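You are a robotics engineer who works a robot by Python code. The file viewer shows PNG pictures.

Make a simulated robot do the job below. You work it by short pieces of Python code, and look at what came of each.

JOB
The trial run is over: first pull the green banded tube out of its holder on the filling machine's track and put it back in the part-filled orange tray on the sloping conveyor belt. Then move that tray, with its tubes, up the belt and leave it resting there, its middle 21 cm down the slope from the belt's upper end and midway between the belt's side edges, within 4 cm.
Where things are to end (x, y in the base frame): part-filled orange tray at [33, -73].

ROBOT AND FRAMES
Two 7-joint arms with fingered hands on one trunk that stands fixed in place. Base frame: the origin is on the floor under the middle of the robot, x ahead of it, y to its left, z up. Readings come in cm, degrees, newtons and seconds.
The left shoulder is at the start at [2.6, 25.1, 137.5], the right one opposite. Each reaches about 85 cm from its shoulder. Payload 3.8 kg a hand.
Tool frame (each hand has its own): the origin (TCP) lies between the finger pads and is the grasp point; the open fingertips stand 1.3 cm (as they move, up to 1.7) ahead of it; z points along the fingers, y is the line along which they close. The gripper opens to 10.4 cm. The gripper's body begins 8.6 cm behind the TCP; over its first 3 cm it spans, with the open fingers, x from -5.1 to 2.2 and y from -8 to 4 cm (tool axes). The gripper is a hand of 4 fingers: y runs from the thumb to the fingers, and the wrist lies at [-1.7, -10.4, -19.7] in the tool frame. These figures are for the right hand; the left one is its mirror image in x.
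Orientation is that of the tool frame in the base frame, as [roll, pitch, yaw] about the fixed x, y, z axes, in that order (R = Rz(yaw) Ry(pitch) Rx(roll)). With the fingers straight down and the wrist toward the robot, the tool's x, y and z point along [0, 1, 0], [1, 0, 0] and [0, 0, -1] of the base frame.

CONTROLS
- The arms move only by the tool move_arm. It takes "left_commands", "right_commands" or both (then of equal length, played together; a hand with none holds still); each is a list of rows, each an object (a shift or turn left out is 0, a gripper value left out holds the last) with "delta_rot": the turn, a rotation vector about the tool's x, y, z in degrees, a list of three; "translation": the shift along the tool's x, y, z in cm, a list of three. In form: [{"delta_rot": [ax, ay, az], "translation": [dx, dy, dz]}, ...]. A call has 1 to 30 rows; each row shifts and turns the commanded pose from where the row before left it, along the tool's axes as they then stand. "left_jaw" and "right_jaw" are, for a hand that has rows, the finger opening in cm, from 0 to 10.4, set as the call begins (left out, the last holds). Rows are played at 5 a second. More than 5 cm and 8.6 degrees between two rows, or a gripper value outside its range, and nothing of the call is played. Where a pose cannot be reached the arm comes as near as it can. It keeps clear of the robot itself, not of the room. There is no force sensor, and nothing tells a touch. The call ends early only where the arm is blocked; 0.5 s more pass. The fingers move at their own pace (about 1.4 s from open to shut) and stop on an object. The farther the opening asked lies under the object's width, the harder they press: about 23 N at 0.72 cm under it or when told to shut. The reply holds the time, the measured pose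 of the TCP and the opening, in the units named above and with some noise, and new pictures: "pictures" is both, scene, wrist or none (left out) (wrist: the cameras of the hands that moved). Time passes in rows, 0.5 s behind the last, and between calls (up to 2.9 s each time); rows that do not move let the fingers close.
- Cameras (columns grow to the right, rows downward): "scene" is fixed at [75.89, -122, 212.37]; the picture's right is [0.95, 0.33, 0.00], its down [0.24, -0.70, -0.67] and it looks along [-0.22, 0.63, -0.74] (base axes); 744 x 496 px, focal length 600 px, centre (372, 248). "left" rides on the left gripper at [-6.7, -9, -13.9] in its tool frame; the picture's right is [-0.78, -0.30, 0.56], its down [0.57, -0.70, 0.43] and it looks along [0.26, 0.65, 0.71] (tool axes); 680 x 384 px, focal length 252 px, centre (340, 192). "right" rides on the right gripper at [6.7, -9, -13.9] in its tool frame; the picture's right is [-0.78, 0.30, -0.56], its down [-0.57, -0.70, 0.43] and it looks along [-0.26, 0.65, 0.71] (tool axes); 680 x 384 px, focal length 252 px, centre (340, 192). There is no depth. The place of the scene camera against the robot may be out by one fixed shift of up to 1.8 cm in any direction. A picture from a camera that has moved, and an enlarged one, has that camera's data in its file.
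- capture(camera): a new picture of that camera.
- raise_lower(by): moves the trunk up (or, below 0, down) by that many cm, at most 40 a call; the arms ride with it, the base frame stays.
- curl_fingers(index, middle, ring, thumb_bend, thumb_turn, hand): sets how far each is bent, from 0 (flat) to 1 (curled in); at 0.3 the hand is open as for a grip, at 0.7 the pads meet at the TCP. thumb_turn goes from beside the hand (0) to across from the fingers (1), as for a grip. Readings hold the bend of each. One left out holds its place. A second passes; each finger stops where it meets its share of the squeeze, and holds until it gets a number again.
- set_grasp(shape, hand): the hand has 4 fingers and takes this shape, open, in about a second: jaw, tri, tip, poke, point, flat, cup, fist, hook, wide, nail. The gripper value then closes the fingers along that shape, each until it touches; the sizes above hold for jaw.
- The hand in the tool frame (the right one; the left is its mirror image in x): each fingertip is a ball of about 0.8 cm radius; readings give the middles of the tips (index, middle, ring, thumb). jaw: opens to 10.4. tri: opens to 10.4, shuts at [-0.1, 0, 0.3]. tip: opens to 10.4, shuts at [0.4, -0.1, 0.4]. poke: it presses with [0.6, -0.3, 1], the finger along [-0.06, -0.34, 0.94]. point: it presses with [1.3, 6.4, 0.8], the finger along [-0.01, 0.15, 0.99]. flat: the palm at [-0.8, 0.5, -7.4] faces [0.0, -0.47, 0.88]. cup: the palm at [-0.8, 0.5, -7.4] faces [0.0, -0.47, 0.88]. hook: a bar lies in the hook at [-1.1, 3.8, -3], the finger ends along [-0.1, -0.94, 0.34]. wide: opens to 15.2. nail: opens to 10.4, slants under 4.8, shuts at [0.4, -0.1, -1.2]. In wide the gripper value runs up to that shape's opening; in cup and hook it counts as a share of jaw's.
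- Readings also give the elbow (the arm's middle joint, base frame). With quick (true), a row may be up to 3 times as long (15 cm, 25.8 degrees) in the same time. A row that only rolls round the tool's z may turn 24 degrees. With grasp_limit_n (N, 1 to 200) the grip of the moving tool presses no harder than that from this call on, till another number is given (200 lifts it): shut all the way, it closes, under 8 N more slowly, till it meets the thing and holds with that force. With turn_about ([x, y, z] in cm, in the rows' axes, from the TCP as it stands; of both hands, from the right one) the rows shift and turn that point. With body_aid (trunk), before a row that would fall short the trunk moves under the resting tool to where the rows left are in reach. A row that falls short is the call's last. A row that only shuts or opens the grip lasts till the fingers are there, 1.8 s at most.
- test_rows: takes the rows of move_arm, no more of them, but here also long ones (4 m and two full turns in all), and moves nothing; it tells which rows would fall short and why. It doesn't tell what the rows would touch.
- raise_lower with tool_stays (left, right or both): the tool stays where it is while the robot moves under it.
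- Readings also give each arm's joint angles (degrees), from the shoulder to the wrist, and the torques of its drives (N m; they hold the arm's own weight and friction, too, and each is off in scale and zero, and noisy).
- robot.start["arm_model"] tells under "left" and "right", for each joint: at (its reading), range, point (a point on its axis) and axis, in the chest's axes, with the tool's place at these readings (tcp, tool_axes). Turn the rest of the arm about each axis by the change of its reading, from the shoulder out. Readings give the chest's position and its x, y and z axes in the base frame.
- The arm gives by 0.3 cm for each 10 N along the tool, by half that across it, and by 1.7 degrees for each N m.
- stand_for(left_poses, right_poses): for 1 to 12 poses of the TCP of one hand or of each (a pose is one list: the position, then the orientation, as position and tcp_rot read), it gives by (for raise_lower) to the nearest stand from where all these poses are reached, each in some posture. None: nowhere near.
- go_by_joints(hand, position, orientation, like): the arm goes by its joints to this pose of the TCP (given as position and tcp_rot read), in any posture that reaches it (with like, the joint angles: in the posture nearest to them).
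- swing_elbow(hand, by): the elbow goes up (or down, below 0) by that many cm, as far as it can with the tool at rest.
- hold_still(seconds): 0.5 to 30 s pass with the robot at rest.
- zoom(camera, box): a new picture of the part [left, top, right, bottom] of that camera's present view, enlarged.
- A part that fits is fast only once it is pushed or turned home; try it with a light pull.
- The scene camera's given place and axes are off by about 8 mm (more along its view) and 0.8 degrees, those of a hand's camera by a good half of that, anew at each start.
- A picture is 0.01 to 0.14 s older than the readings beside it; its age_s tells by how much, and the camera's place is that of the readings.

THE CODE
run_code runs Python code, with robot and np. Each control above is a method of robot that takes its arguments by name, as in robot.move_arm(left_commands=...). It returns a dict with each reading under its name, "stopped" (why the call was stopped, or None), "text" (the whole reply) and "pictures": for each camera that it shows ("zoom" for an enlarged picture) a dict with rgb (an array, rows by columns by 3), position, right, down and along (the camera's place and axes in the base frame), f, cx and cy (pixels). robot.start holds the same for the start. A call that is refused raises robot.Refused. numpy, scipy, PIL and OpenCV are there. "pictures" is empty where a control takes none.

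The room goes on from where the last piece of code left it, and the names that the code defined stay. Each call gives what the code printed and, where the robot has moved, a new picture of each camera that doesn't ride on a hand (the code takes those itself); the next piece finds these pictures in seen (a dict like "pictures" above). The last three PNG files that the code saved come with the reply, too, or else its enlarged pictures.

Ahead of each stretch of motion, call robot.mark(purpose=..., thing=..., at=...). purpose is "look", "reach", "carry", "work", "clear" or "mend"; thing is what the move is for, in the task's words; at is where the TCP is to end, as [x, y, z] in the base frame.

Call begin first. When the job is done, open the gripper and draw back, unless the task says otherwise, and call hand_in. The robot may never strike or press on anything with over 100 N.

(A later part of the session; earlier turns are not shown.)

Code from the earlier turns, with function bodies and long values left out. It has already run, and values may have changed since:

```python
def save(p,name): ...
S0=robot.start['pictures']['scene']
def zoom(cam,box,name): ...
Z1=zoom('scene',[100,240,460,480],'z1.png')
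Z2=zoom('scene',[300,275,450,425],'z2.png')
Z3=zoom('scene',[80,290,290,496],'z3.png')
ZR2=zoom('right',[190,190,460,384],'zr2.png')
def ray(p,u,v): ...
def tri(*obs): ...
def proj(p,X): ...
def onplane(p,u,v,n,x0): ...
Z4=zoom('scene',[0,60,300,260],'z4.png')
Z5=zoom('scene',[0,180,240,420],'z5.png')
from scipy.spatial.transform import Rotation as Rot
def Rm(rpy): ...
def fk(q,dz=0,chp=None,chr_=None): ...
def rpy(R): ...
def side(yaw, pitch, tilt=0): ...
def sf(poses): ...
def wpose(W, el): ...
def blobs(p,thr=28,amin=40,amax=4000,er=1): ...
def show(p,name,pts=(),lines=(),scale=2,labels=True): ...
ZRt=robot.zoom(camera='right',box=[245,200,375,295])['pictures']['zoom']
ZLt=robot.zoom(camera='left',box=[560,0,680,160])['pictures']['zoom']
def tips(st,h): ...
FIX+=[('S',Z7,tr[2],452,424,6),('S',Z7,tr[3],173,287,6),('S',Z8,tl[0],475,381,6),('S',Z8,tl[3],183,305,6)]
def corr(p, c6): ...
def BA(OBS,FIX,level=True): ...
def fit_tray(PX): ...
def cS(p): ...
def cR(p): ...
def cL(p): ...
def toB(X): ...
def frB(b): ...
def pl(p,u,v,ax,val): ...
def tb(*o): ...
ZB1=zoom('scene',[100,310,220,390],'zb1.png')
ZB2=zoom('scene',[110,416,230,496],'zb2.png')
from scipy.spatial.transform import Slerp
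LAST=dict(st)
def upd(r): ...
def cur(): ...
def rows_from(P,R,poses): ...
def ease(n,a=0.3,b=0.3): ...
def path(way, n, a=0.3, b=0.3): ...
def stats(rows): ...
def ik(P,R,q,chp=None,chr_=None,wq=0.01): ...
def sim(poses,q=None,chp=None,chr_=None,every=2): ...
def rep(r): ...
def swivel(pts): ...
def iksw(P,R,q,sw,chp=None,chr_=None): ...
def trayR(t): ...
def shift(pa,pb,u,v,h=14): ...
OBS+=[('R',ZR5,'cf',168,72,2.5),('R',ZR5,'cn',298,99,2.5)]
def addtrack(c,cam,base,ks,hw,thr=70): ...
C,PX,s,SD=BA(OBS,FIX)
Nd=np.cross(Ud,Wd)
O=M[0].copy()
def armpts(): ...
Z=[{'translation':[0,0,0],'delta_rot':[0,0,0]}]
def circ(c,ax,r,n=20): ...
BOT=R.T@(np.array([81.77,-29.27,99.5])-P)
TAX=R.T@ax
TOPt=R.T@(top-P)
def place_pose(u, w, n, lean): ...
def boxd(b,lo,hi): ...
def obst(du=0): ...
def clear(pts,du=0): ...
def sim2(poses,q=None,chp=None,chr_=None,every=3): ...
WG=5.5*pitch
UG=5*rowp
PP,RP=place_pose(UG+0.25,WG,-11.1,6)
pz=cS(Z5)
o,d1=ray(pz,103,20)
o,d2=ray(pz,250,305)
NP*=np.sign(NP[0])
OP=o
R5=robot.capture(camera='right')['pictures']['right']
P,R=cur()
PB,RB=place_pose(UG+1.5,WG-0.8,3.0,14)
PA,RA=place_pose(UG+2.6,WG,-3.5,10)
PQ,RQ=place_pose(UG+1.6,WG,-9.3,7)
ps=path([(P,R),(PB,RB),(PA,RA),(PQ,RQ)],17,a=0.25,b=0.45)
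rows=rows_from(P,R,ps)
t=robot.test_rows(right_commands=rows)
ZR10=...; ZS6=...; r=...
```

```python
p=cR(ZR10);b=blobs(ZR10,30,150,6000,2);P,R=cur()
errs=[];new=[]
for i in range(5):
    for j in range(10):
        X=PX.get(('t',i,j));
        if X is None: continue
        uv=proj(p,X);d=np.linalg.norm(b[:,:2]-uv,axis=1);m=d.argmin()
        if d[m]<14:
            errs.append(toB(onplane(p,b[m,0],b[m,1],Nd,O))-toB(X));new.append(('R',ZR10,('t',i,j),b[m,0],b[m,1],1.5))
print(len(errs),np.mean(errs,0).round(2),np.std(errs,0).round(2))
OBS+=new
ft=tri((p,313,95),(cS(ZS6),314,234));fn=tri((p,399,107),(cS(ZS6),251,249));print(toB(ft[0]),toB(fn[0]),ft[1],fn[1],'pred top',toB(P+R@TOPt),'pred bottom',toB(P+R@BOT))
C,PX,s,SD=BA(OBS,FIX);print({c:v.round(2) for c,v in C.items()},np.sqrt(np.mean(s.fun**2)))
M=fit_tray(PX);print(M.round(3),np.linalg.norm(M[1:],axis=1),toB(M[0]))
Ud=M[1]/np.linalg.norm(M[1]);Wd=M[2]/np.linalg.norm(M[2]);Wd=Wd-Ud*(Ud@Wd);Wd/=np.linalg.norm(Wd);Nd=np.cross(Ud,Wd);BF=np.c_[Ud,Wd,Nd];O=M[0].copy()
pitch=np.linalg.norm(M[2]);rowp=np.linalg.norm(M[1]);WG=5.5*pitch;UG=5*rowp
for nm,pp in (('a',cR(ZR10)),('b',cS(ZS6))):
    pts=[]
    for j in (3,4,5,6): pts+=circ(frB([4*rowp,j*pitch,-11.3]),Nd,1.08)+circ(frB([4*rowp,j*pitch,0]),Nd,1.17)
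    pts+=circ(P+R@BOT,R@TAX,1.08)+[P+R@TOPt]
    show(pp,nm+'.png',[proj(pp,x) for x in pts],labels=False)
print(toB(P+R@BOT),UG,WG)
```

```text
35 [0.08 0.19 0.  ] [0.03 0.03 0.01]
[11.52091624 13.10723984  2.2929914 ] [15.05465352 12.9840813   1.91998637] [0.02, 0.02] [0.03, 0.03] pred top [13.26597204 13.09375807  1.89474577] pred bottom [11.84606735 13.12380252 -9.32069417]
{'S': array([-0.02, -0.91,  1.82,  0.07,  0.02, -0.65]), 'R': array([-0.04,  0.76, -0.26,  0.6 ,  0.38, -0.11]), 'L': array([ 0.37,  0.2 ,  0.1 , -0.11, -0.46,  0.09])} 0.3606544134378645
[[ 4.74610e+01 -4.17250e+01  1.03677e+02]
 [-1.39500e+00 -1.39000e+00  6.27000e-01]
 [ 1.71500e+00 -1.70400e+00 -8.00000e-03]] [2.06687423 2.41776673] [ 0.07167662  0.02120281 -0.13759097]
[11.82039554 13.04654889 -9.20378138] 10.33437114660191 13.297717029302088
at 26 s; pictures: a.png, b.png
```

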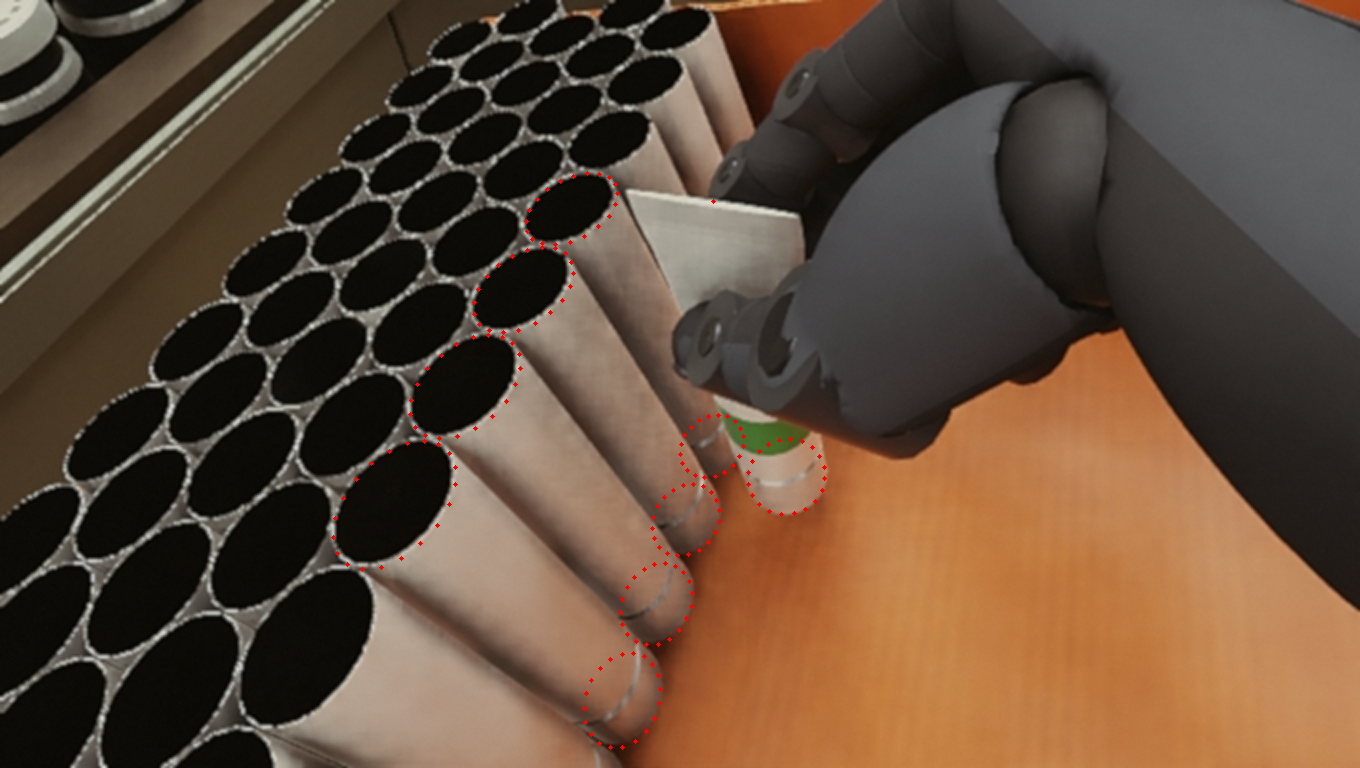

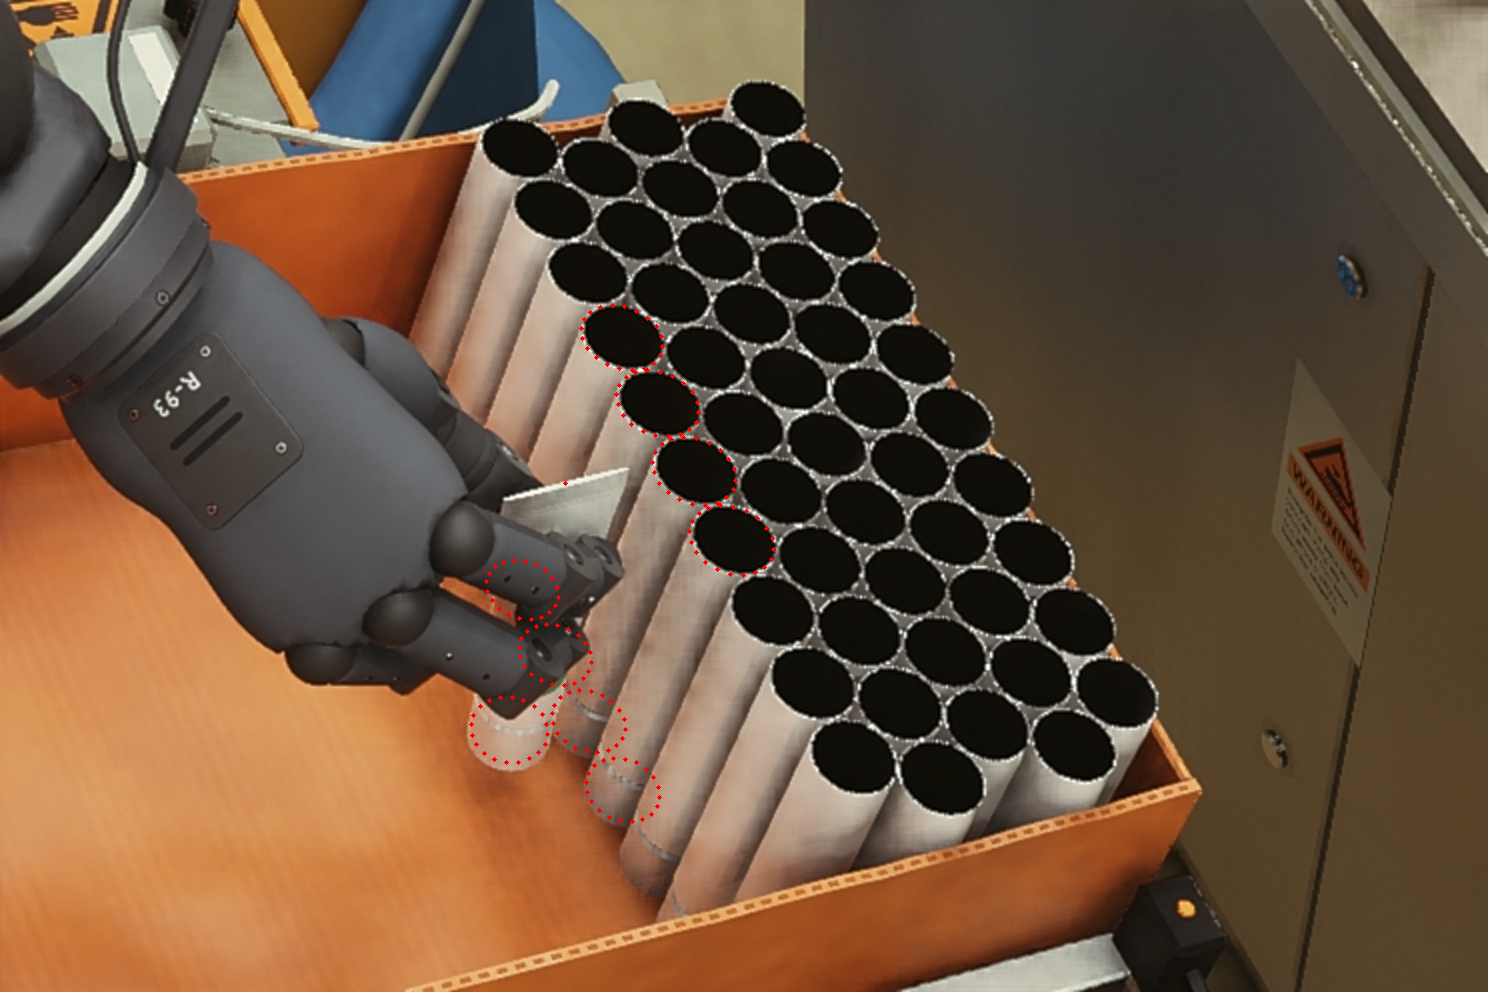

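```python
P,R=cur()
PP,RP=place_pose(10.95,WG,-11.1,6)
robot.mark(purpose='carry',thing='green banded tube, to the orange tray',at=[float(x) for x in PP])
ps=path([(P,R),(PP,RP)],5,a=0.25,b=0.6);rows=rows_from(P,R,ps);print(stats(rows))
r=robot.move_arm(right_commands=rows);upd(r);P,R=cur();print(toB(P+R@BOT).round(2),r['right_grip_width'],r['right_fingertips'],r['stopped'])
ZR11=zoom('right',[240,170,420,340],'zr11.png')
if not r['stopped'] and abs(toB(P+R@BOT)[2]+11.1)<0.25:
    robot.mark(purpose='clear',thing='green banded tube',at=[float(x) for x in P])
    r=robot.move_arm(right_commands=Z,right_jaw=3.4,pictures='wrist');rep(r)
    ZR12=zoom('right',[240,170,420,340],'zr12.png')
    ZS7=zoom('scene',[300,320,400,400],'zs7.png')
```

```text
(5, np.float64(0.61), np.float64(0.34))
[ 10.95  13.35 -11.01] 0.7 [[0.65, 0.84, 0.49], [-1.14, 1.01, 0.27], [-3.07, -0.39, -6.44], [-0.03, -1.44, 0.31]] None
stopped: None
t 28.5
right_position [48.51, -60.01, 104.79]
right_tcp_rot [178.6, -34.4, 46.2]
right_grip_width 3.37
right_fingertips [[0.91, 2.36, 0.44], [-1.12, 2.52, 0.37], [-2.94, -0.67, -5.54], [-0.06, -2.58, 0.35]]
right_bend [0.57, 0.57, 0.96, 0.57, 1.0]
right_joint angles [53.0, 95.6, -70.6, 93.9, 77.4, -21.0, 66.1]
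right_joint torques [6.06, 9.9, 7.99, -1.28, -0.11, 0.99, 0.08]
right_elbow [3.94, -57.55, 130.0]
chest position [1.93, -0.18, 129.21]
chest axes [[0.999, 0.0001, -0.0449], [0.0, 1.0, 0.002], [0.0449, -0.002, 0.999]]
left_position [36.33, -5.23, 133.37]
at 31 s; pictures: scene, zr11.png, zr12.png, zs7.png
```

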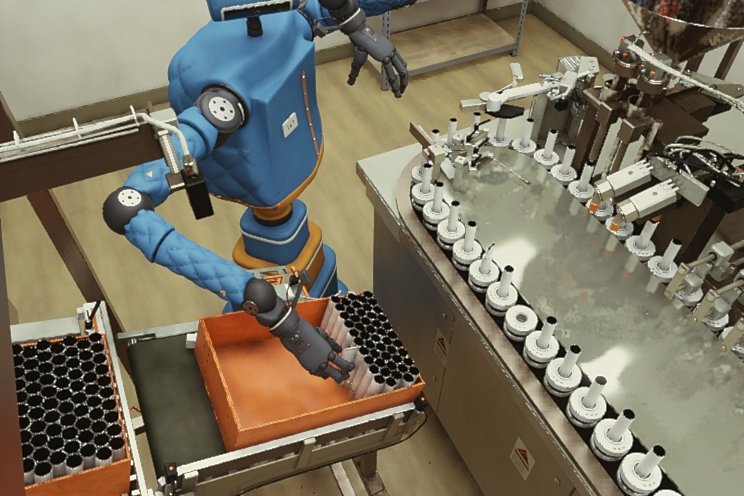

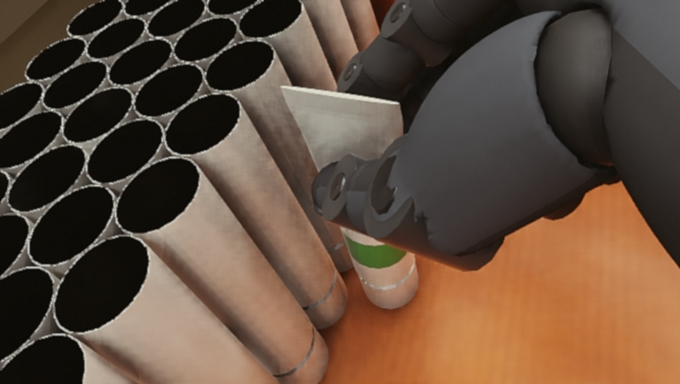

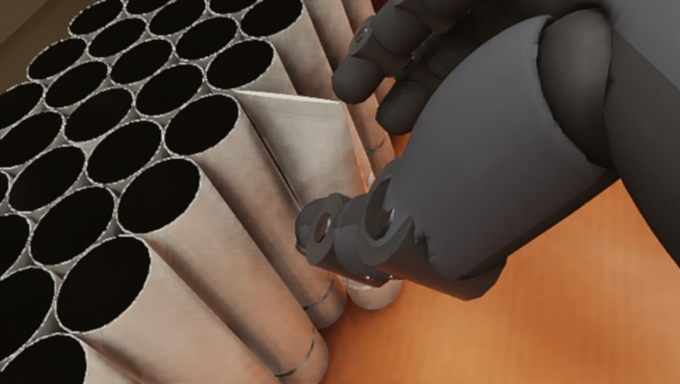

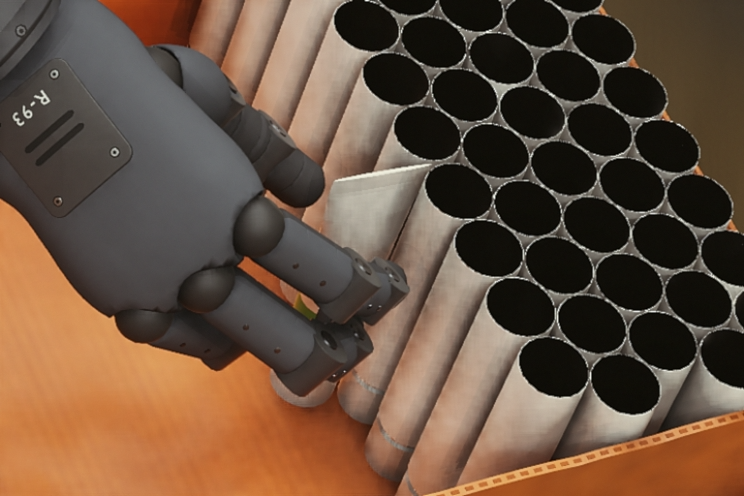

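```python
print('rim corners',tb((cS(Z1),287,396),(cR(ZR2),576,331))[1],pl(cS(Z3),408,68,2,-1.0),tb((cS(Z2),1075/2,716/2),(cR(ZRt),982/2,89/2),(cL(ZLt),1027/2,168/2))[1])
ZW=zoom('scene',[190,330,270,420],'zw.png')
so,sd=ray(cS(Z4),510,392);SENS=[so+sd*((z-so[2])/sd[2]) for z in np.linspace(141,160,12)];print(np.round(SENS[::4],0))
def extra(P,R,pts):
    cam=P+R@np.array([6.7,-9,-13.9]);things=[(cam,3.5),(pts[5],5)]+[(pts[3]+(pts[5]-pts[3])*t,4.8) for t in np.linspace(0,1,6)]
    return 'sens',round(min(np.linalg.norm(x-s_)-r_ for x,r_ in things for s_ in SENS),1),'post',round(float((pts[3]-OP)@NP-5),1)
def sim3(poses,q=None,every=2,du=0):
    q=np.array(LAST['right_joint angles'] if q is None else q);chp=np.array(LAST['chest position']);chr_=np.array(LAST['chest axes']).T
    for i,(P,R) in enumerate(poses):
        q,e=ik(P,R,q,chp,chr_);pts=fk(q,chp=chp,chr_=chr_)[2]
        low=min(toB(P+R@np.array(t))[2] for t in ([1,3,1.3],[-1,3,1.3],[0,-3,1.2],[-3.5,3.5,-1]))
        if i%every==0 or i==len(poses)-1: print(i,toB(P).round(1),q.round(0),round(e,2),'E',pts[3].round(0),'W',pts[5].round(0),clear(pts,du)['far'],extra(P,R,pts),'low',round(low,1))
    return q
P,R=cur();RT=trayR(35)
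def mix(Ra,Rb,t): return Slerp([0,1],Rot.from_matrix([Ra,Rb]))(t).as_matrix()
way=[(P,R),(frB([16.5,13.4,-0.5]),R),(frB([27,11.5,3.0]),mix(R,RT,0.55)),(frB([36.8,8.2,3.2]),RT)]
ps=path(way,20,a=0.25,b=0.25);print(stats(rows_from(P,R,ps)));q=sim3(ps)
q=sim3(path([ps[-1],(frB([36.9,12.2,-3.4]),RT)],4),q=q);q=sim3(path([(frB([36.9,12.2,-3.4]),RT),(frB([48.7,12.2,-3.4]),RT)],5),q=q,du=12)
```

```text
rim corners [37.35 24.65 -1.08] [37.5  -1.43 -1.  ] [-1.73 24.57 -1.03]
[[ 26. -63. 141.]
 [ 31. -69. 148.]
 [ 36. -74. 155.]]
(20, np.float64(2.32), np.float64(8.16))
0 [12.5 13.7 -2.4] [ 53.  96. -71.  93.  81. -21.  63.] 0.01 E [  4. -57. 130.] W [ 32. -62. 120.] 5.1 ('sens', np.float64(13.2), 'post', 5.4) low -4.4
2 [16.1 13.4 -0.7] [ 55. 101. -71.  94.  93. -22.  51.] 0.01 E [  2. -57. 132.] W [ 30. -64. 123.] 6.6 ('sens', np.float64(11.6), 'post', 4.2) low -2.7
4 [19.4 13.   0.7] [ 55. 106. -70.  97.  90. -23.  57.] 0.01 E [ -1. -57. 134.] W [ 27. -64. 125.] 8.0 ('sens', np.float64(10.1), 'post', 3.3) low -1.4
6 [22.  12.6  1.7] [ 60. 110. -72. 105.  62. -31.  90.] 0.02 E [ -3. -56. 134.] W [ 26. -61. 127.] 9.6 ('sens', np.float64(9.2), 'post', 2.4) low -0.4
8 [24.1 12.2  2.4] [ 64. 110. -73. 113.  44. -50. 114.] 0.01 E [ -3. -56. 134.] W [ 26. -57. 128.] 11.6 ('sens', np.float64(9.4), 'post', 2.1) low 0.4
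10 [26.4 11.7  2.9] [ 64. 108. -71. 118.  38. -69. 126.] 0.0 E [ -2. -57. 133.] W [ 27. -54. 128.] 13.3 ('sens', np.float64(10.5), 'post', 2.5) low 1.0
12 [29.1 10.9  3.2] [ 65. 106. -69. 119.  36. -83. 133.] 0.0 E [ -1. -57. 133.] W [ 28. -52. 129.] 14.4 ('sens', np.float64(10.7), 'post', 2.8) low 1.5
14 [32.  10.   3.4] [ 64. 104. -67. 119.  35. -96. 139.] 0.0 E [ -0. -57. 133.] W [ 29. -52. 129.] 14.9 ('sens', np.float64(10.7), 'post', 3.2) low 1.6
16 [34.8  9.   3.3] [  64.  102.  -66.  117.   35. -107.  144.] 0.0 E [  1. -57. 132.] W [ 30. -52. 129.] 15.0 ('sens', np.float64(10.5), 'post', 3.7) low 1.7
18 [36.6  8.3  3.2] [  64.  101.  -66.  115.   35. -113.  146.] 0.0 E [  1. -57. 132.] W [ 30. -52. 129.] 14.8 ('sens', np.float64(10.2), 'post', 3.9) low 1.6
19 [36.8  8.2  3.2] [  64.  101.  -66.  115.   35. -113.  147.] 0.0 E [  1. -57. 132.] W [ 31. -52. 129.] 14.7 ('sens', np.float64(10.2), 'post', 3.9) low 1.6
0 [36.8  9.   2. ] [  63.  101.  -67.  113.   34. -111.  148.] 0.0 E [  1. -57. 132.] W [ 31. -53. 128.] 13.5 ('sens', np.float64(10.5), 'post', 4.1) low 0.3
2 [36.9 11.4 -2.2] [  61.   98.  -71.  106.   32. -104.  150.] 0.0 E [  3. -57. 131.] W [ 32. -56. 124.] 9.3 ('sens', np.float64(12.1), 'post', 4.6) low -3.8
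3 [36.9 12.2 -3.4] [  60.   97.  -73.  104.   32. -102.  151.] 0.0 E [  3. -57. 131.] W [ 32. -57. 123.] 8.1 ('sens', np.float64(12.5), 'post', 4.9) low -5.0
0 [38.4 12.2 -3.4] [  60.   99.  -73.  104.   32. -100.  150.] 0.0 E [  2. -57. 131.] W [ 31. -58. 123.] 8.1 ('sens', np.float64(12.2), 'post', 4.4) low -5.0
2 [44.3 12.2 -3.4] [ 60. 107. -74. 102.  34. -92. 147.] 0.0 E [ -1. -57. 133.] W [ 27. -62. 125.] 8.1 ('sens', np.float64(10.5), 'post', 2.8) low -5.0
4 [48.7 12.2 -3.4] [ 61. 111. -75. 100.  35. -85. 144.] 0.0 E [ -4. -56. 135.] W [ 24. -65. 126.] 8.1 ('sens', np.float64(9.8), 'post', 2.1) low -5.0
at 34 s; pictures: zw.png
```

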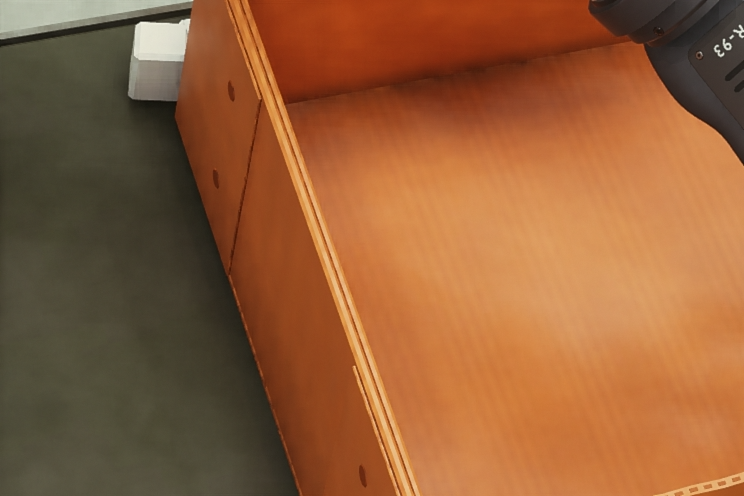

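```python
ZS8=zoom('scene',[300,320,400,400],'zs8.png');print('tube shift',shift(ZS7,ZS8,335,182),shift(ZS7,ZS8,300,402))
P,R=cur();RH=mix(R,RT,0.94);PH=frB([36.6,10.6,2.6])
way=[(P,R),(frB([16.5,13.5,-0.5]),R),(frB([27,12.3,2.4]),mix(R,RT,0.52)),(PH,RH)]
ps=path(way,19,a=0.25,b=0.2);rows=rows_from(P,R,ps);print(stats(rows));q=sim3(ps,every=6)
t=robot.test_rows(right_commands=rows);print(t['text'])
if 'every row is in reach' in t['text'] and stats(rows)[2]<8.5:
    robot.mark(purpose='reach',thing='part-filled orange tray, its upper wall',at=[float(x) for x in frB([36.9,12.2,-3.3])])
    r=robot.move_arm(right_commands=rows);upd(r);print(r['stopped'],toB(r['right_position']))
    if not r['stopped']:
        r=robot.set_grasp(shape='jaw',hand='right');rep(r)
    R7=robot.capture(camera='right')['pictures']['right'];save(R7,'r7.png')
    ZS9=zoom('scene',[300,320,400,400],'zs9.png')
```

```text
tube shift [ 0.11 -0.05] [ 0.05 -0.03]
(19, np.float64(2.32), np.float64(7.95))
0 [12.5 13.7 -2.4] [ 53.  96. -71.  93.  81. -21.  63.] 0.01 E [  4. -57. 130.] W [ 32. -62. 120.] 5.1 ('sens', np.float64(13.2), 'post', 5.4) low -4.4
6 [22.1 13.   1.4] [ 60. 109. -72. 104.  62. -31.  90.] 0.02 E [ -3. -56. 134.] W [ 26. -61. 127.] 9.3 ('sens', np.float64(9.4), 'post', 2.4) low -0.7
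12 [29.6 11.9  2.6] [ 65. 107. -70. 117.  36. -79. 132.] 0.0 E [ -2. -57. 133.] W [ 28. -54. 129.] 13.5 ('sens', np.float64(10.3), 'post', 2.7) low 0.9
18 [36.6 10.6  2.6] [  64.  102.  -67.  112.   34. -105.  143.] 0.0 E [  1. -57. 132.] W [ 30. -54. 129.] 13.9 ('sens', np.float64(9.4), 'post', 3.8) low 0.9
every row is in reach
right fingertips at the last pose, as now bent (base frame): [[30.2, -75.7, 118.2], [28.7, -74.9, 117.1], [27.6, -68.7, 119.7], [32.6, -71.6, 116.3]]
None [36.5660465  10.54632003  2.53993117]
stopped: None
t 45.3
right_position [30.8, -73.24, 117.16]
right_tcp_rot [159.5, -32.3, -28.1]
right_grip_width 10.03
right_fingertips [[1.23, 5.88, 0.26], [-1.11, 5.8, 0.36], [-3.45, 5.23, 0.18], [-0.01, -5.95, 0.16]]
right_bend [0.31, 0.31, 0.36, 0.32, 0.98]
right_joint angles [59.3, 102.5, -62.9, 112.8, 34.7, -104.8, 143.7]
right_joint torques [3.84, 8.47, 7.33, -1.36, -1.1, -0.38, 0.08]
right_elbow [0.46, -57.03, 132.65]
chest position [1.9, -0.17, 129.22]
chest axes [[0.999, 0.0001, -0.0447], [0.0, 1.0, 0.0019], [0.0447, -0.0019, 0.999]]
left_position [36.33, -5.23, 133.37]
at 47 s; pictures: scene, zs8.png, r7.png, zs9.png
```

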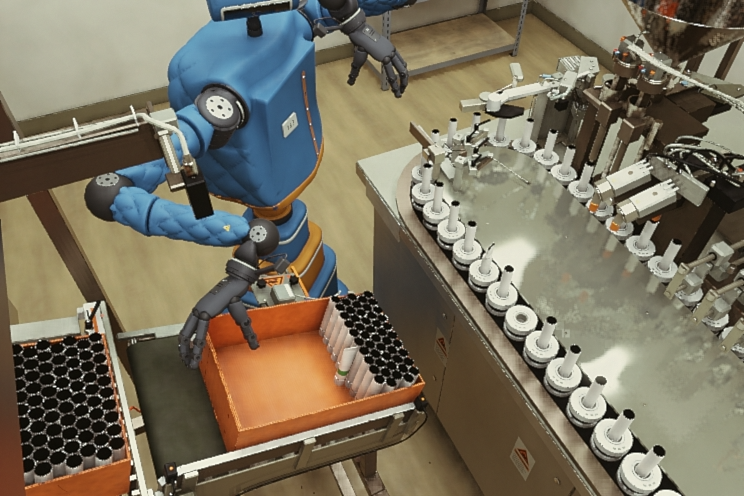

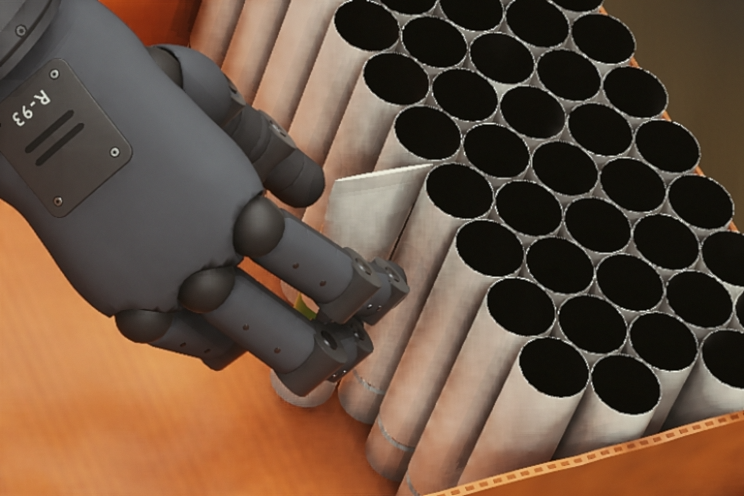

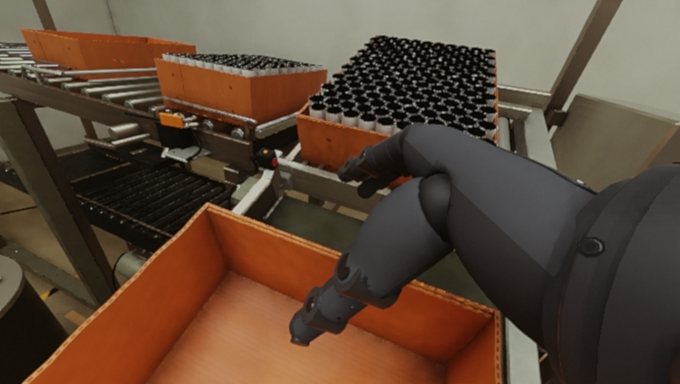

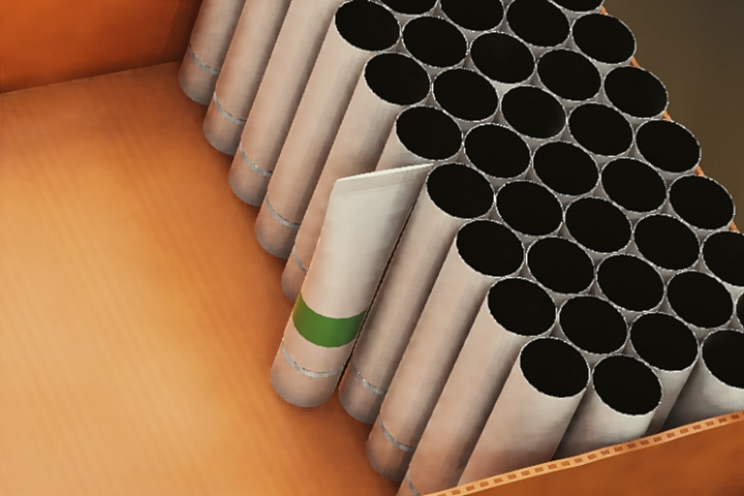

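```python
ZR13=zoom('right',[190,90,400,260],'zr13.png')
ZR14=zoom('right',[420,60,600,200],'zr14.png')
ZR15=zoom('right',[380,250,580,384],'zr15.png')
print(tb((cR(R7),207,203),(cS(Z1),287,396))[1:],tb((cR(R7),501,310),(cS(Z3),408,68))[1:])
print('other tray near corner',tb((cR(R7),297,115),(cS(ZB2),129,261)))
```

```text
(array([37.34, 24.78, -0.96]), [0.21, 0.21]) (array([37.45, -1.47, -1.12]), [0.06, 0.06])
other tray near corner (array([ 27.66, -96.26, 119.55]), array([54.86, 24.66, -0.78]), [0.14, 0.14])
at 53 s; pictures: zr13.png, zr14.png, zr15.png
```

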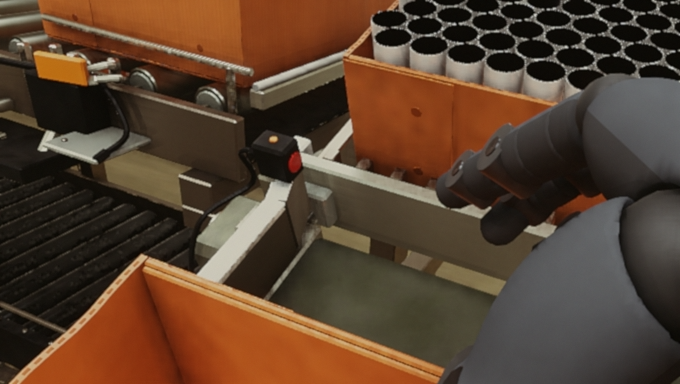

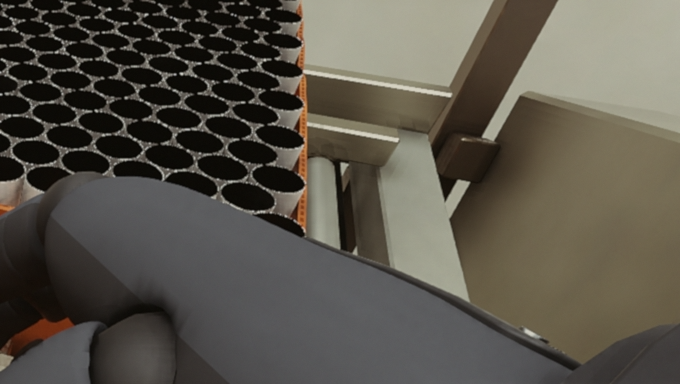

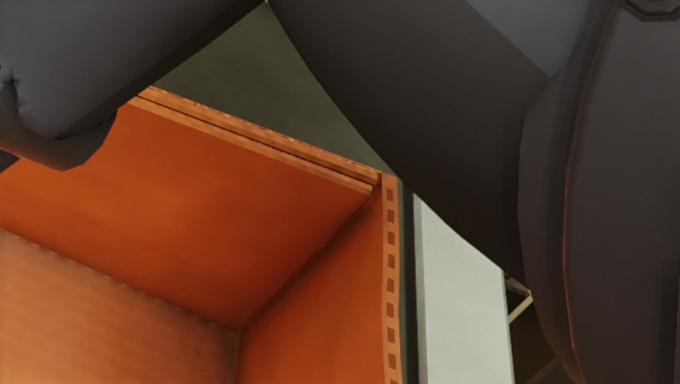

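```python
p=cR(ZR13)
for uv in ((322,239),(400,264),(495,294),(270,299),(300,262)): print('belt R',uv,pl(p,*uv,2,-11.7))
for uv in ((163,250),(190,370),(215,480),(240,200),(345,182),(590,146)): print('belt S',uv,pl(cS(ZB1),*uv,2,-11.7))
for uv in ((222,100),(290,400)): print('belt S2',uv,pl(cS(ZB2),*uv,2,-11.7))
print('cams',toB(p['position']),toB(cS(S0)['position']))
print('wall outer/inner R',[pl(p,*uv,2,-1.05) for uv in ((300,315),(298,326),(440,368),(437,381))])
print('wall R15',[pl(cR(ZR15),*uv,2,-1.05) for uv in ((150,87),(132,104),(380,173),(371,193))])
print('photo eye',tb((p,273,139),(cS(ZB2),379,325))[1:])
print('bar top edge', [pl(p,*uv,0,u_) for u_ in (51,52,53) for uv in ((310,163),(545,238))])
print('bar S',[pl(cS(ZB2),*uv,2,n_) for n_ in (-5,-6,-7) for uv in ((122,60),(205,400))])
print('near rail',tb((p,198,278),(cS(ZB2),700,260))[1:], [pl(cS(ZB2),440,313,2,n_) for n_ in (-5,-6,-7)],[pl(p,217,283,2,n_) for n_ in (-5,-6,-7)])
```

```text
belt R (322, 239) [ 48.82  24.74 -11.7 ]
belt R (400, 264) [ 48.87  18.74 -11.7 ]
belt R (495, 294) [ 48.95  12.06 -11.7 ]
belt R (270, 299) [ 43.08  25.13 -11.7 ]
belt R (300, 262) [ 46.44  25.02 -11.7 ]
belt S (163, 250) [ 50.26  -4.91 -11.7 ]
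belt S (190, 370) [ 5.03e+01 -2.00e-02 -1.17e+01]
belt S (215, 480) [ 50.32   4.25 -11.7 ]
belt S (240, 200) [ 47.62  -6.41 -11.7 ]
belt S (345, 182) [ 44.27  -6.44 -11.7 ]
belt S (590, 146) [ 36.17  -6.24 -11.7 ]
belt S2 (222, 100) [ 50.22  14.28 -11.7 ]
belt S2 (290, 400) [ 50.29  23.97 -11.7 ]
cams [27.37484126  6.82725313 17.64171546] [66.78904086 75.07110224 92.1338689 ]
wall outer/inner R [array([37.18, 16.94, -1.05]), array([36.71, 16.74, -1.05]), array([37.14, 10.93, -1.05]), array([36.62, 10.83, -1.05])]
wall R15 [array([37.17,  4.76, -1.05]), array([36.52,  5.11, -1.05]), array([37.16, -0.91, -1.05]), array([36.57, -0.71, -1.05])]
photo eye (array([48.96, 26.68, -3.61]), [0.12, 0.12])
bar top edge [array([51.  , 26.12, -6.96]), array([51.  ,  9.9 , -7.55]), array([52.  , 26.94, -8.  ]), array([52.  , 10.03, -8.61]), array([53.  , 27.76, -9.04]), array([53.  , 10.16, -9.68])]
bar S [array([53.54, 16.26, -5.  ]), array([53.33, 26.63, -5.  ]), array([53.4 , 15.66, -6.  ]), array([53.19, 26.13, -6.  ]), array([53.26, 15.05, -7.  ]), array([53.06, 25.63, -7.  ])]
near rail (array([39.91, 25.99, -6.21]), [0.09, 0.09]) [array([47.24, 26.02, -5.  ]), array([47.03, 25.51, -6.  ]), array([46.83, 25.01, -7.  ])] [array([39.31, 23.97, -5.  ]), array([39.83, 24.73, -6.  ]), array([40.36, 25.49, -7.  ])]
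at 53 s; pictures: none, as the robot has not moved
```

```python
print('tray middle now',frB([17.8,11.58,-11.7]).round(1),'after 11.7',frB([29.5,11.58,-11.7]).round(1))
RT2=RT@Rot.from_euler('x',-5,degrees=True).as_matrix();print('tool z in belt frame',(BF.T@RT2[:,2]).round(2))
PT0=frB([36.95,11.45,-3.25])
P,R=cur();ps=path([(P,R),(PT0,RT2)],6);rows=rows_from(P,R,ps);print(stats(rows));q=sim3(ps,every=5)
pull=path([(PT0,RT2),(PT0+Ud*11.7,RT2)],16,a=0.35,b=0.4);sim3(pull,q=q,every=15,du=12)
t=robot.test_rows(right_commands=rows+rows_from(PT0,RT2,pull));print(t['text'])
if 'every row is in reach' in t['text'] and (BF.T@RT2[:,2])[0]>0:
    robot.mark(purpose='reach',thing='part-filled orange tray, its upper wall',at=[float(x) for x in PT0])
    r=robot.move_arm(right_commands=rows,right_jaw=3.2);upd(r);print(r['stopped'],toB(r['right_position']).round(2),r['right_fingertips'])
    if not r['stopped'] and np.linalg.norm(np.array(r['right_position'])-PT0)<0.4:
        r=robot.move_arm(right_commands=Z,right_jaw=0,grasp_limit_n=20,pictures='wrist');rep(r);R8=r['pictures']['right'];save(R8,'r8.png')
    ZS10=zoom('scene',[150,280,290,420],'zs10.png')
    Z1c=zoom('scene',[100,240,460,480],'z1c.png')
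    for uv in ((288,394),(671,296),(575,288)): print(uv,shift(Z1,Z1c,*uv))
```

```text
tray middle now [ 41.1 -64.4  97.9] after 11.7 [ 33.2 -72.3 101.5]
tool z in belt frame [ 0.09  0.57 -0.82]
(6, np.float64(1.23), np.float64(1.99))
0 [36.6 10.6  2. ] [  59.  102.  -64.  112.   34. -105.  145.] 0.0 E [  1. -57. 132.] W [ 31. -54. 128.] 13.3 ('sens', np.float64(9.8), 'post', 4.0) low 0.4
5 [37.  11.5 -3.2] [  54.   95.  -68.  104.   30. -107.  153.] 0.0 E [  4. -57. 130.] W [ 33. -56. 122.] 7.4 ('sens', np.float64(13.2), 'post', 5.5) low -4.7
0 [37.1 11.5 -3.2] [  54.   96.  -68.  104.   30. -107.  153.] 0.0 E [  4. -57. 130.] W [ 33. -56. 122.] 7.4 ('sens', np.float64(13.1), 'post', 5.4) low -4.7
15 [48.7 11.5 -3.2] [ 55. 110. -72. 101.  33. -90. 148.] 0.0 E [ -3. -56. 135.] W [ 25. -63. 125.] 7.4 ('sens', np.float64(10.7), 'post', 2.6) low -4.7
every row is in reach
right fingertips at the last pose, as now bent (base frame): [[18.9, -87.7, 118.1], [17.2, -86.8, 116.8], [15.5, -85.5, 115.7], [26.3, -79.7, 113.2]]
None [37.04 11.58 -3.13] [[0.92, 2.22, 0.33], [-1.12, 2.28, 0.42], [-3.2, 2.36, 0.17], [-0.02, -2.17, 0.17]]
stopped: None
t 60.6
right_position [29.93, -75.47, 111.93]
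right_tcp_rot [153.6, -32.9, -33.1]
right_grip_width 0.55
right_fingertips [[0.75, 0.82, 0.38], [-1.07, 0.94, 0.41], [-3.06, 0.87, 0.12], [0.07, -1.28, 0.35]]
right_bend [0.7, 0.7, 0.69, 0.66, 1.0]
right_joint angles [54.2, 96.0, -67.8, 105.1, 29.7, -108.1, 152.8]
right_joint torques [4.61, 8.99, 7.01, -0.92, -0.94, -0.47, 0.19]
right_elbow [3.68, -57.25, 130.28]
chest position [1.91, -0.18, 129.22]
chest axes [[0.999, 0.0001, -0.0447], [0.0, 1.0, 0.002], [0.0447, -0.002, 0.999]]
left_position [36.34, -5.24, 133.36]
(288, 394) [ 0.74 -0.29]
(671, 296) [ 0.65 -0.13]
(575, 288) [0.63 0.49]
at 61 s; pictures: scene, r8.png, zs10.png, z1c.png
```

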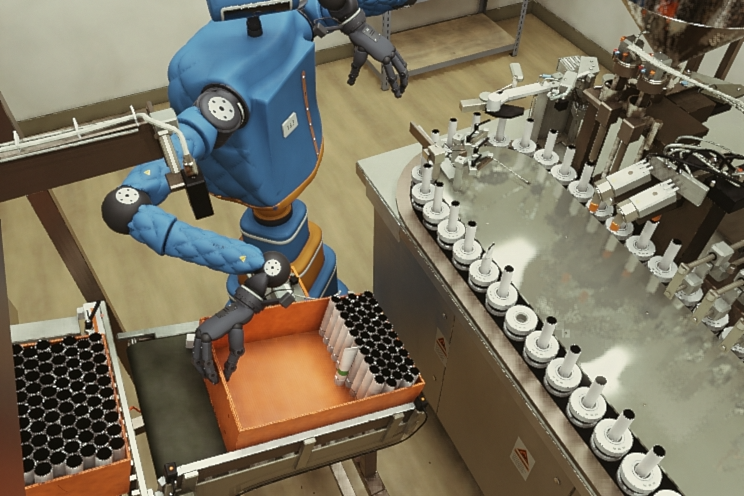

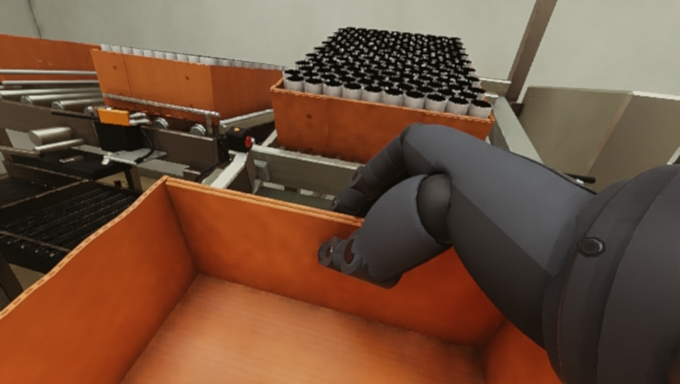

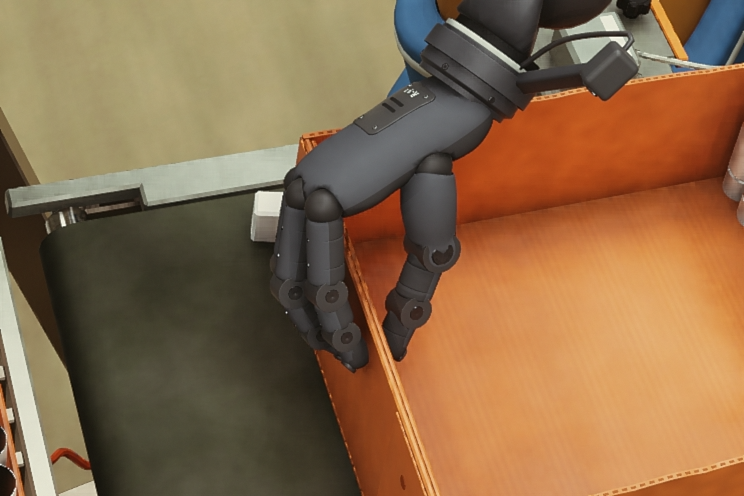

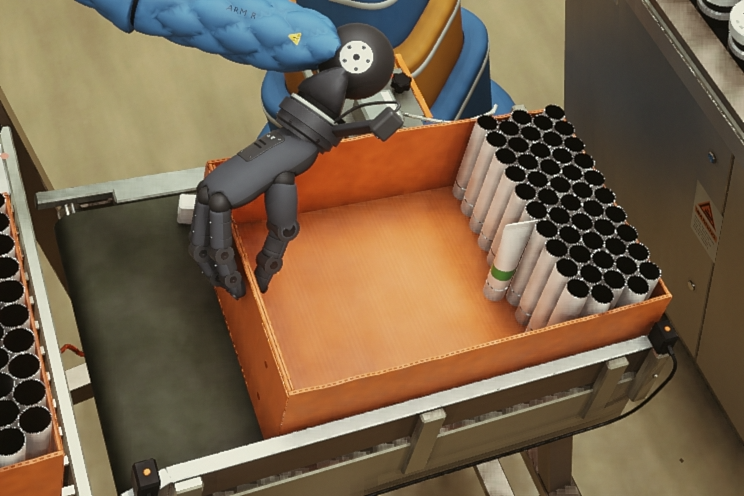

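```python
P,R=cur();PT1=P+Ud*11.75
robot.mark(purpose='carry',thing='part-filled orange tray, up the belt',at=[float(x) for x in PT1])
ps=path([(P,R),(PT1,R)],16,a=0.35,b=0.4);rows=rows_from(P,R,ps);print(stats(rows))
r=robot.move_arm(right_commands=rows,pictures='wrist');rep(r);R9=r['pictures']['right'];save(R9,'r9.png');print(toB(r['right_position']).round(2))
ZS11=zoom('scene',[90,270,230,410],'zs11.png')
Z1d=zoom('scene',[80,250,440,490],'z1d.png')
```

```text
(16, np.float64(1.01), np.float64(0.0))
stopped: None
t 64.2
right_position [22.5, -82.9, 115.55]
right_tcp_rot [153.9, -33.2, -32.7]
right_grip_width 0.34
right_fingertips [[0.69, 0.67, 0.39], [-1.15, 0.68, 0.37], [-3.02, 0.75, -0.06], [0.02, -1.38, 0.28]]
right_bend [0.7, 0.71, 0.7, 0.66, 1.0]
right_joint angles [56.4, 110.5, -73.2, 102.1, 32.5, -90.8, 147.7]
right_joint torques [0.32, 14.15, 3.99, -5.97, -0.82, -1.94, 0.03]
right_elbow [-2.85, -56.27, 135.09]
chest position [2.13, -0.06, 129.3]
chest axes [[0.999, 0.0001, -0.0452], [-0.0001, 1.0, 0.0004], [0.0452, -0.0004, 0.999]]
left_position [36.26, -5.23, 133.04]
[48.14 11.55 -2.86]
at 64 s; pictures: scene, r9.png, zs11.png, z1d.png
```

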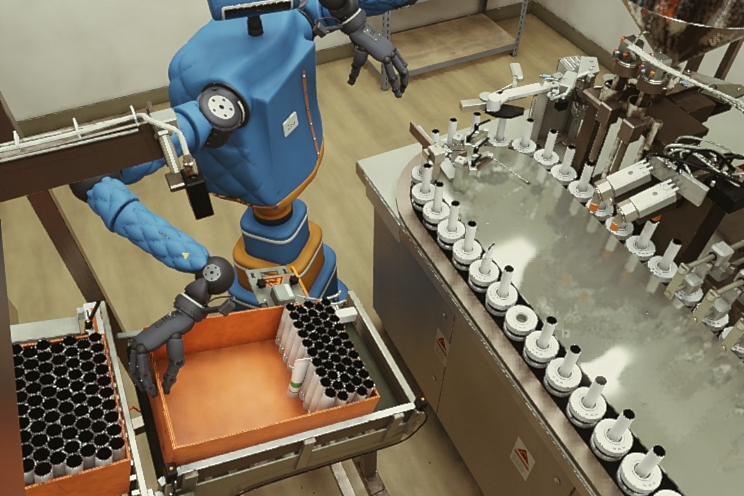

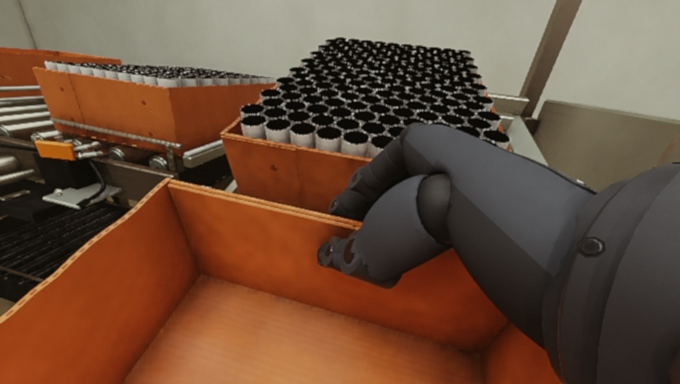

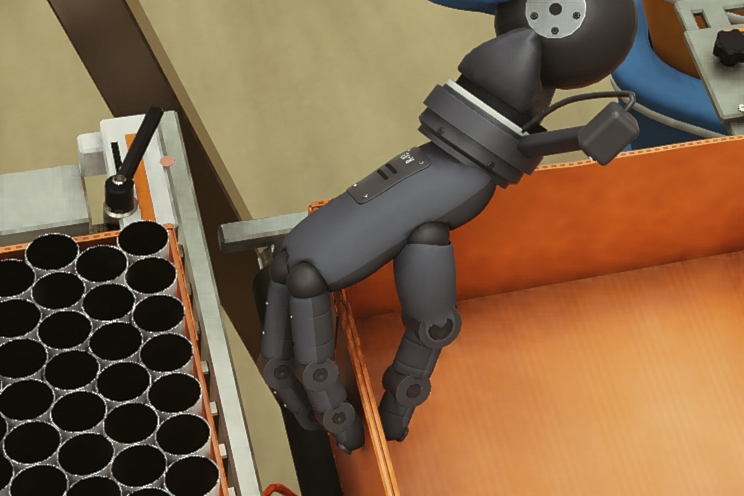

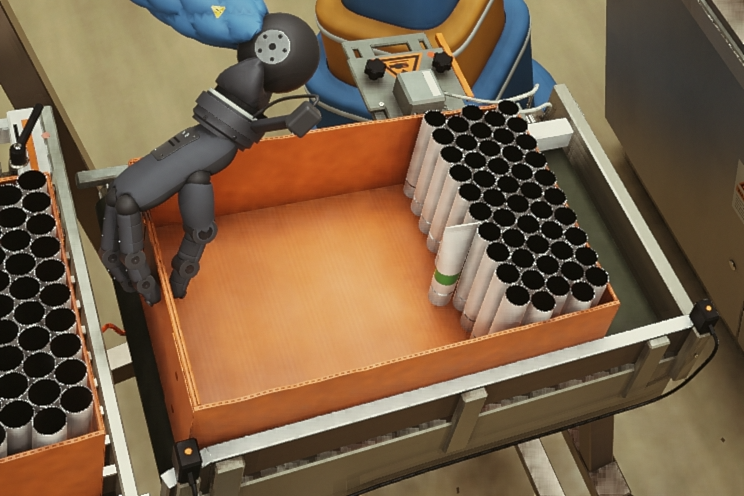

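```python
def traynow(Zp,a,b):
    A=pl(cS(Zp),*a,2,-1.05);B=pl(cS(Zp),*b,2,-1.05);mid=np.array([(A[0]+B[0])/2,(A[1]+B[1])/2-13.05,-11.7])
    print('corners',A,B,'middle (belt frame)',mid.round(1),'base',frB(mid).round(1),'mid-height',frB(mid+[0,0,5.3]).round(1),'from belt tip',round(49.9-mid[0],1),'from roller top',round(47.8-mid[0],1))
traynow(Z1,(287,396),(671,296));traynow(Z1d,(191,408),(620,302))
print(tb((cR(R9),168,178),(cS(Z1d),191,408)))
ZE=zoom('scene',[330,280,440,420],'ze.png')
```

```text
corners [37.5  24.62 -1.05] [-1.67 24.52 -1.05] middle (belt frame) [ 17.9  11.5 -11.7] base [ 41.  -64.4  97.9] mid-height [ 42.1 -63.3 103. ] from belt tip 32.0 from roller top 29.9
corners [48.55 24.38 -1.05] [ 9.2  24.8  -1.05] middle (belt frame) [ 28.9  11.5 -11.7] base [ 33.6 -71.8 101.3] mid-height [ 34.7 -70.7 106.3] from belt tip 21.0 from roller top 18.9
(array([ 32.01, -91.85, 117.37]), array([48.3 , 24.6 , -0.97]), [0.32, 0.32])
at 64 s; pictures: ze.png
```

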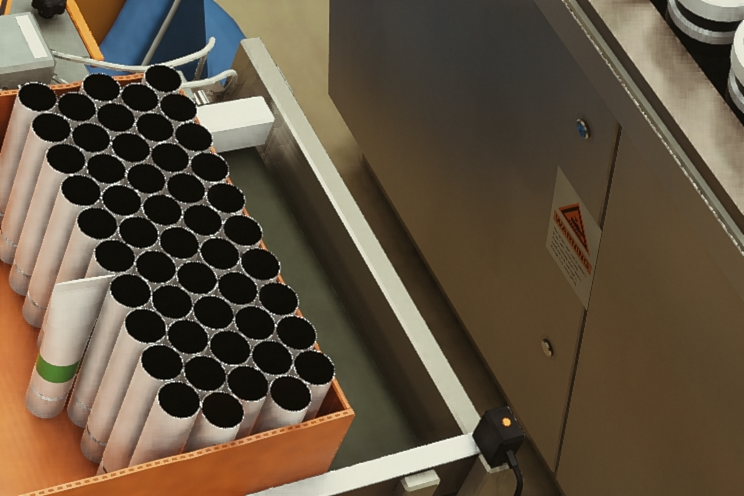

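```python
print('knuckle',pl(cS(ZS11),259,370,2,-1.5),'other tray',pl(cS(ZS11),200,370,2,-0.8))
Rc=R.copy()
def rows_lin(vec,n,a=0.4,b=0.4):
    e=np.diff(np.r_[0,ease(n,a,b)]);return [{'translation':[float(x) for x in Rc.T@vec*k],'delta_rot':[0,0,0]} for k in e]
robot.mark(purpose='carry',thing='part-filled orange tray, up the belt',at=[float(x) for x in PT1+Ud*0.3])
r=robot.move_arm(right_commands=rows_lin(Ud*0.9,3));upd(r);print(toB(r['right_position']).round(2),r['right_joint torques'],r['stopped'])
Z1e=zoom('scene',[80,250,440,490],'z1e.png');print(shift(Z1d,Z1e,191,408),shift(Z1d,Z1e,618,302))
```

```text
knuckle [52.5   8.26 -1.5 ] other tray [55.2  8.1 -0.8]
[49.24 11.56 -2.9 ] [0.48, 13.55, 4.68, -5.4, -0.87, -1.89, 0.0] None
[-14.07   3.54] [-9.69  2.5 ]
at 65 s; pictures: scene, z1e.png
```

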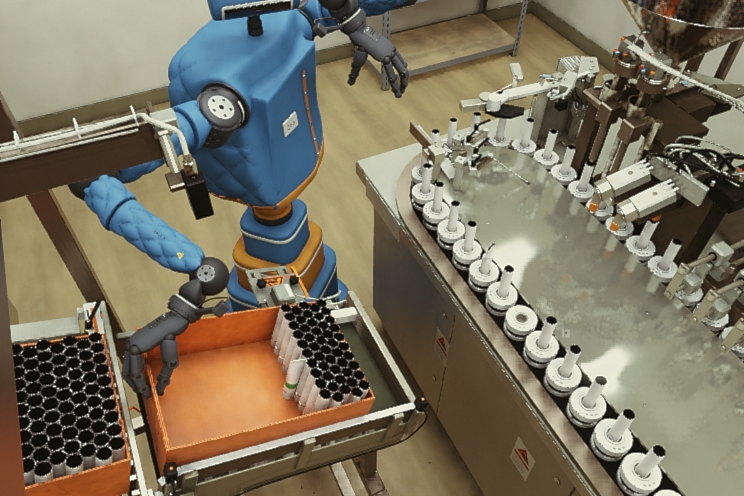

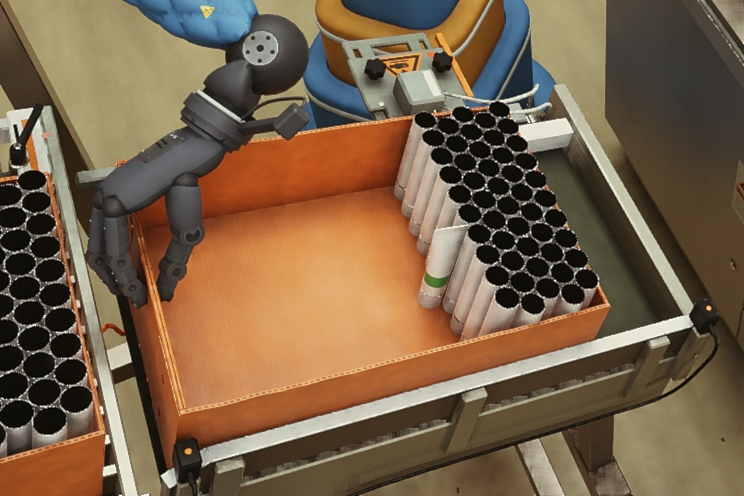

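```python
robot.mark(purpose='clear',thing='part-filled orange tray',at=[float(x) for x in frB([48.9,11.5,-3.1])])
r=robot.move_arm(right_commands=rows_lin(-Ud*0.8,2)+Z,right_jaw=2.2,pictures='wrist');rep(r);print(toB(r['right_position']).round(2))
Z1f=zoom('scene',[80,250,440,490],'z1f.png');print(shift(Z1e,Z1f,177,411),shift(Z1e,Z1f,608,305))
ZS12=zoom('scene',[100,320,210,420],'zs12.png')
```

```text
stopped: None
t 66.1
right_position [21.78, -83.46, 115.66]
right_tcp_rot [153.4, -33.0, -33.1]
right_grip_width 2.05
right_fingertips [[0.78, 1.78, 0.44], [-1.12, 1.72, 0.27], [-3.13, 1.73, 0.01], [-0.01, -1.99, 0.24]]
right_bend [0.62, 0.63, 0.63, 0.61, 1.0]
right_joint angles [56.3, 110.7, -73.3, 101.7, 32.4, -90.9, 147.5]
right_joint torques [1.46, 9.41, 7.21, -2.06, -1.09, -0.46, 0.11]
right_elbow [-2.78, -56.18, 135.17]
chest position [1.83, -0.28, 129.35]
chest axes [[0.999, 0.0, -0.0441], [0.0001, 1.0, 0.002], [0.0441, -0.002, 0.999]]
left_position [36.27, -5.3, 133.12]
[49.04 11.44 -3.03]
[ 0.59 -0.26] [ 0.4  -0.13]
at 68 s; pictures: scene, z1f.png, zs12.png
```

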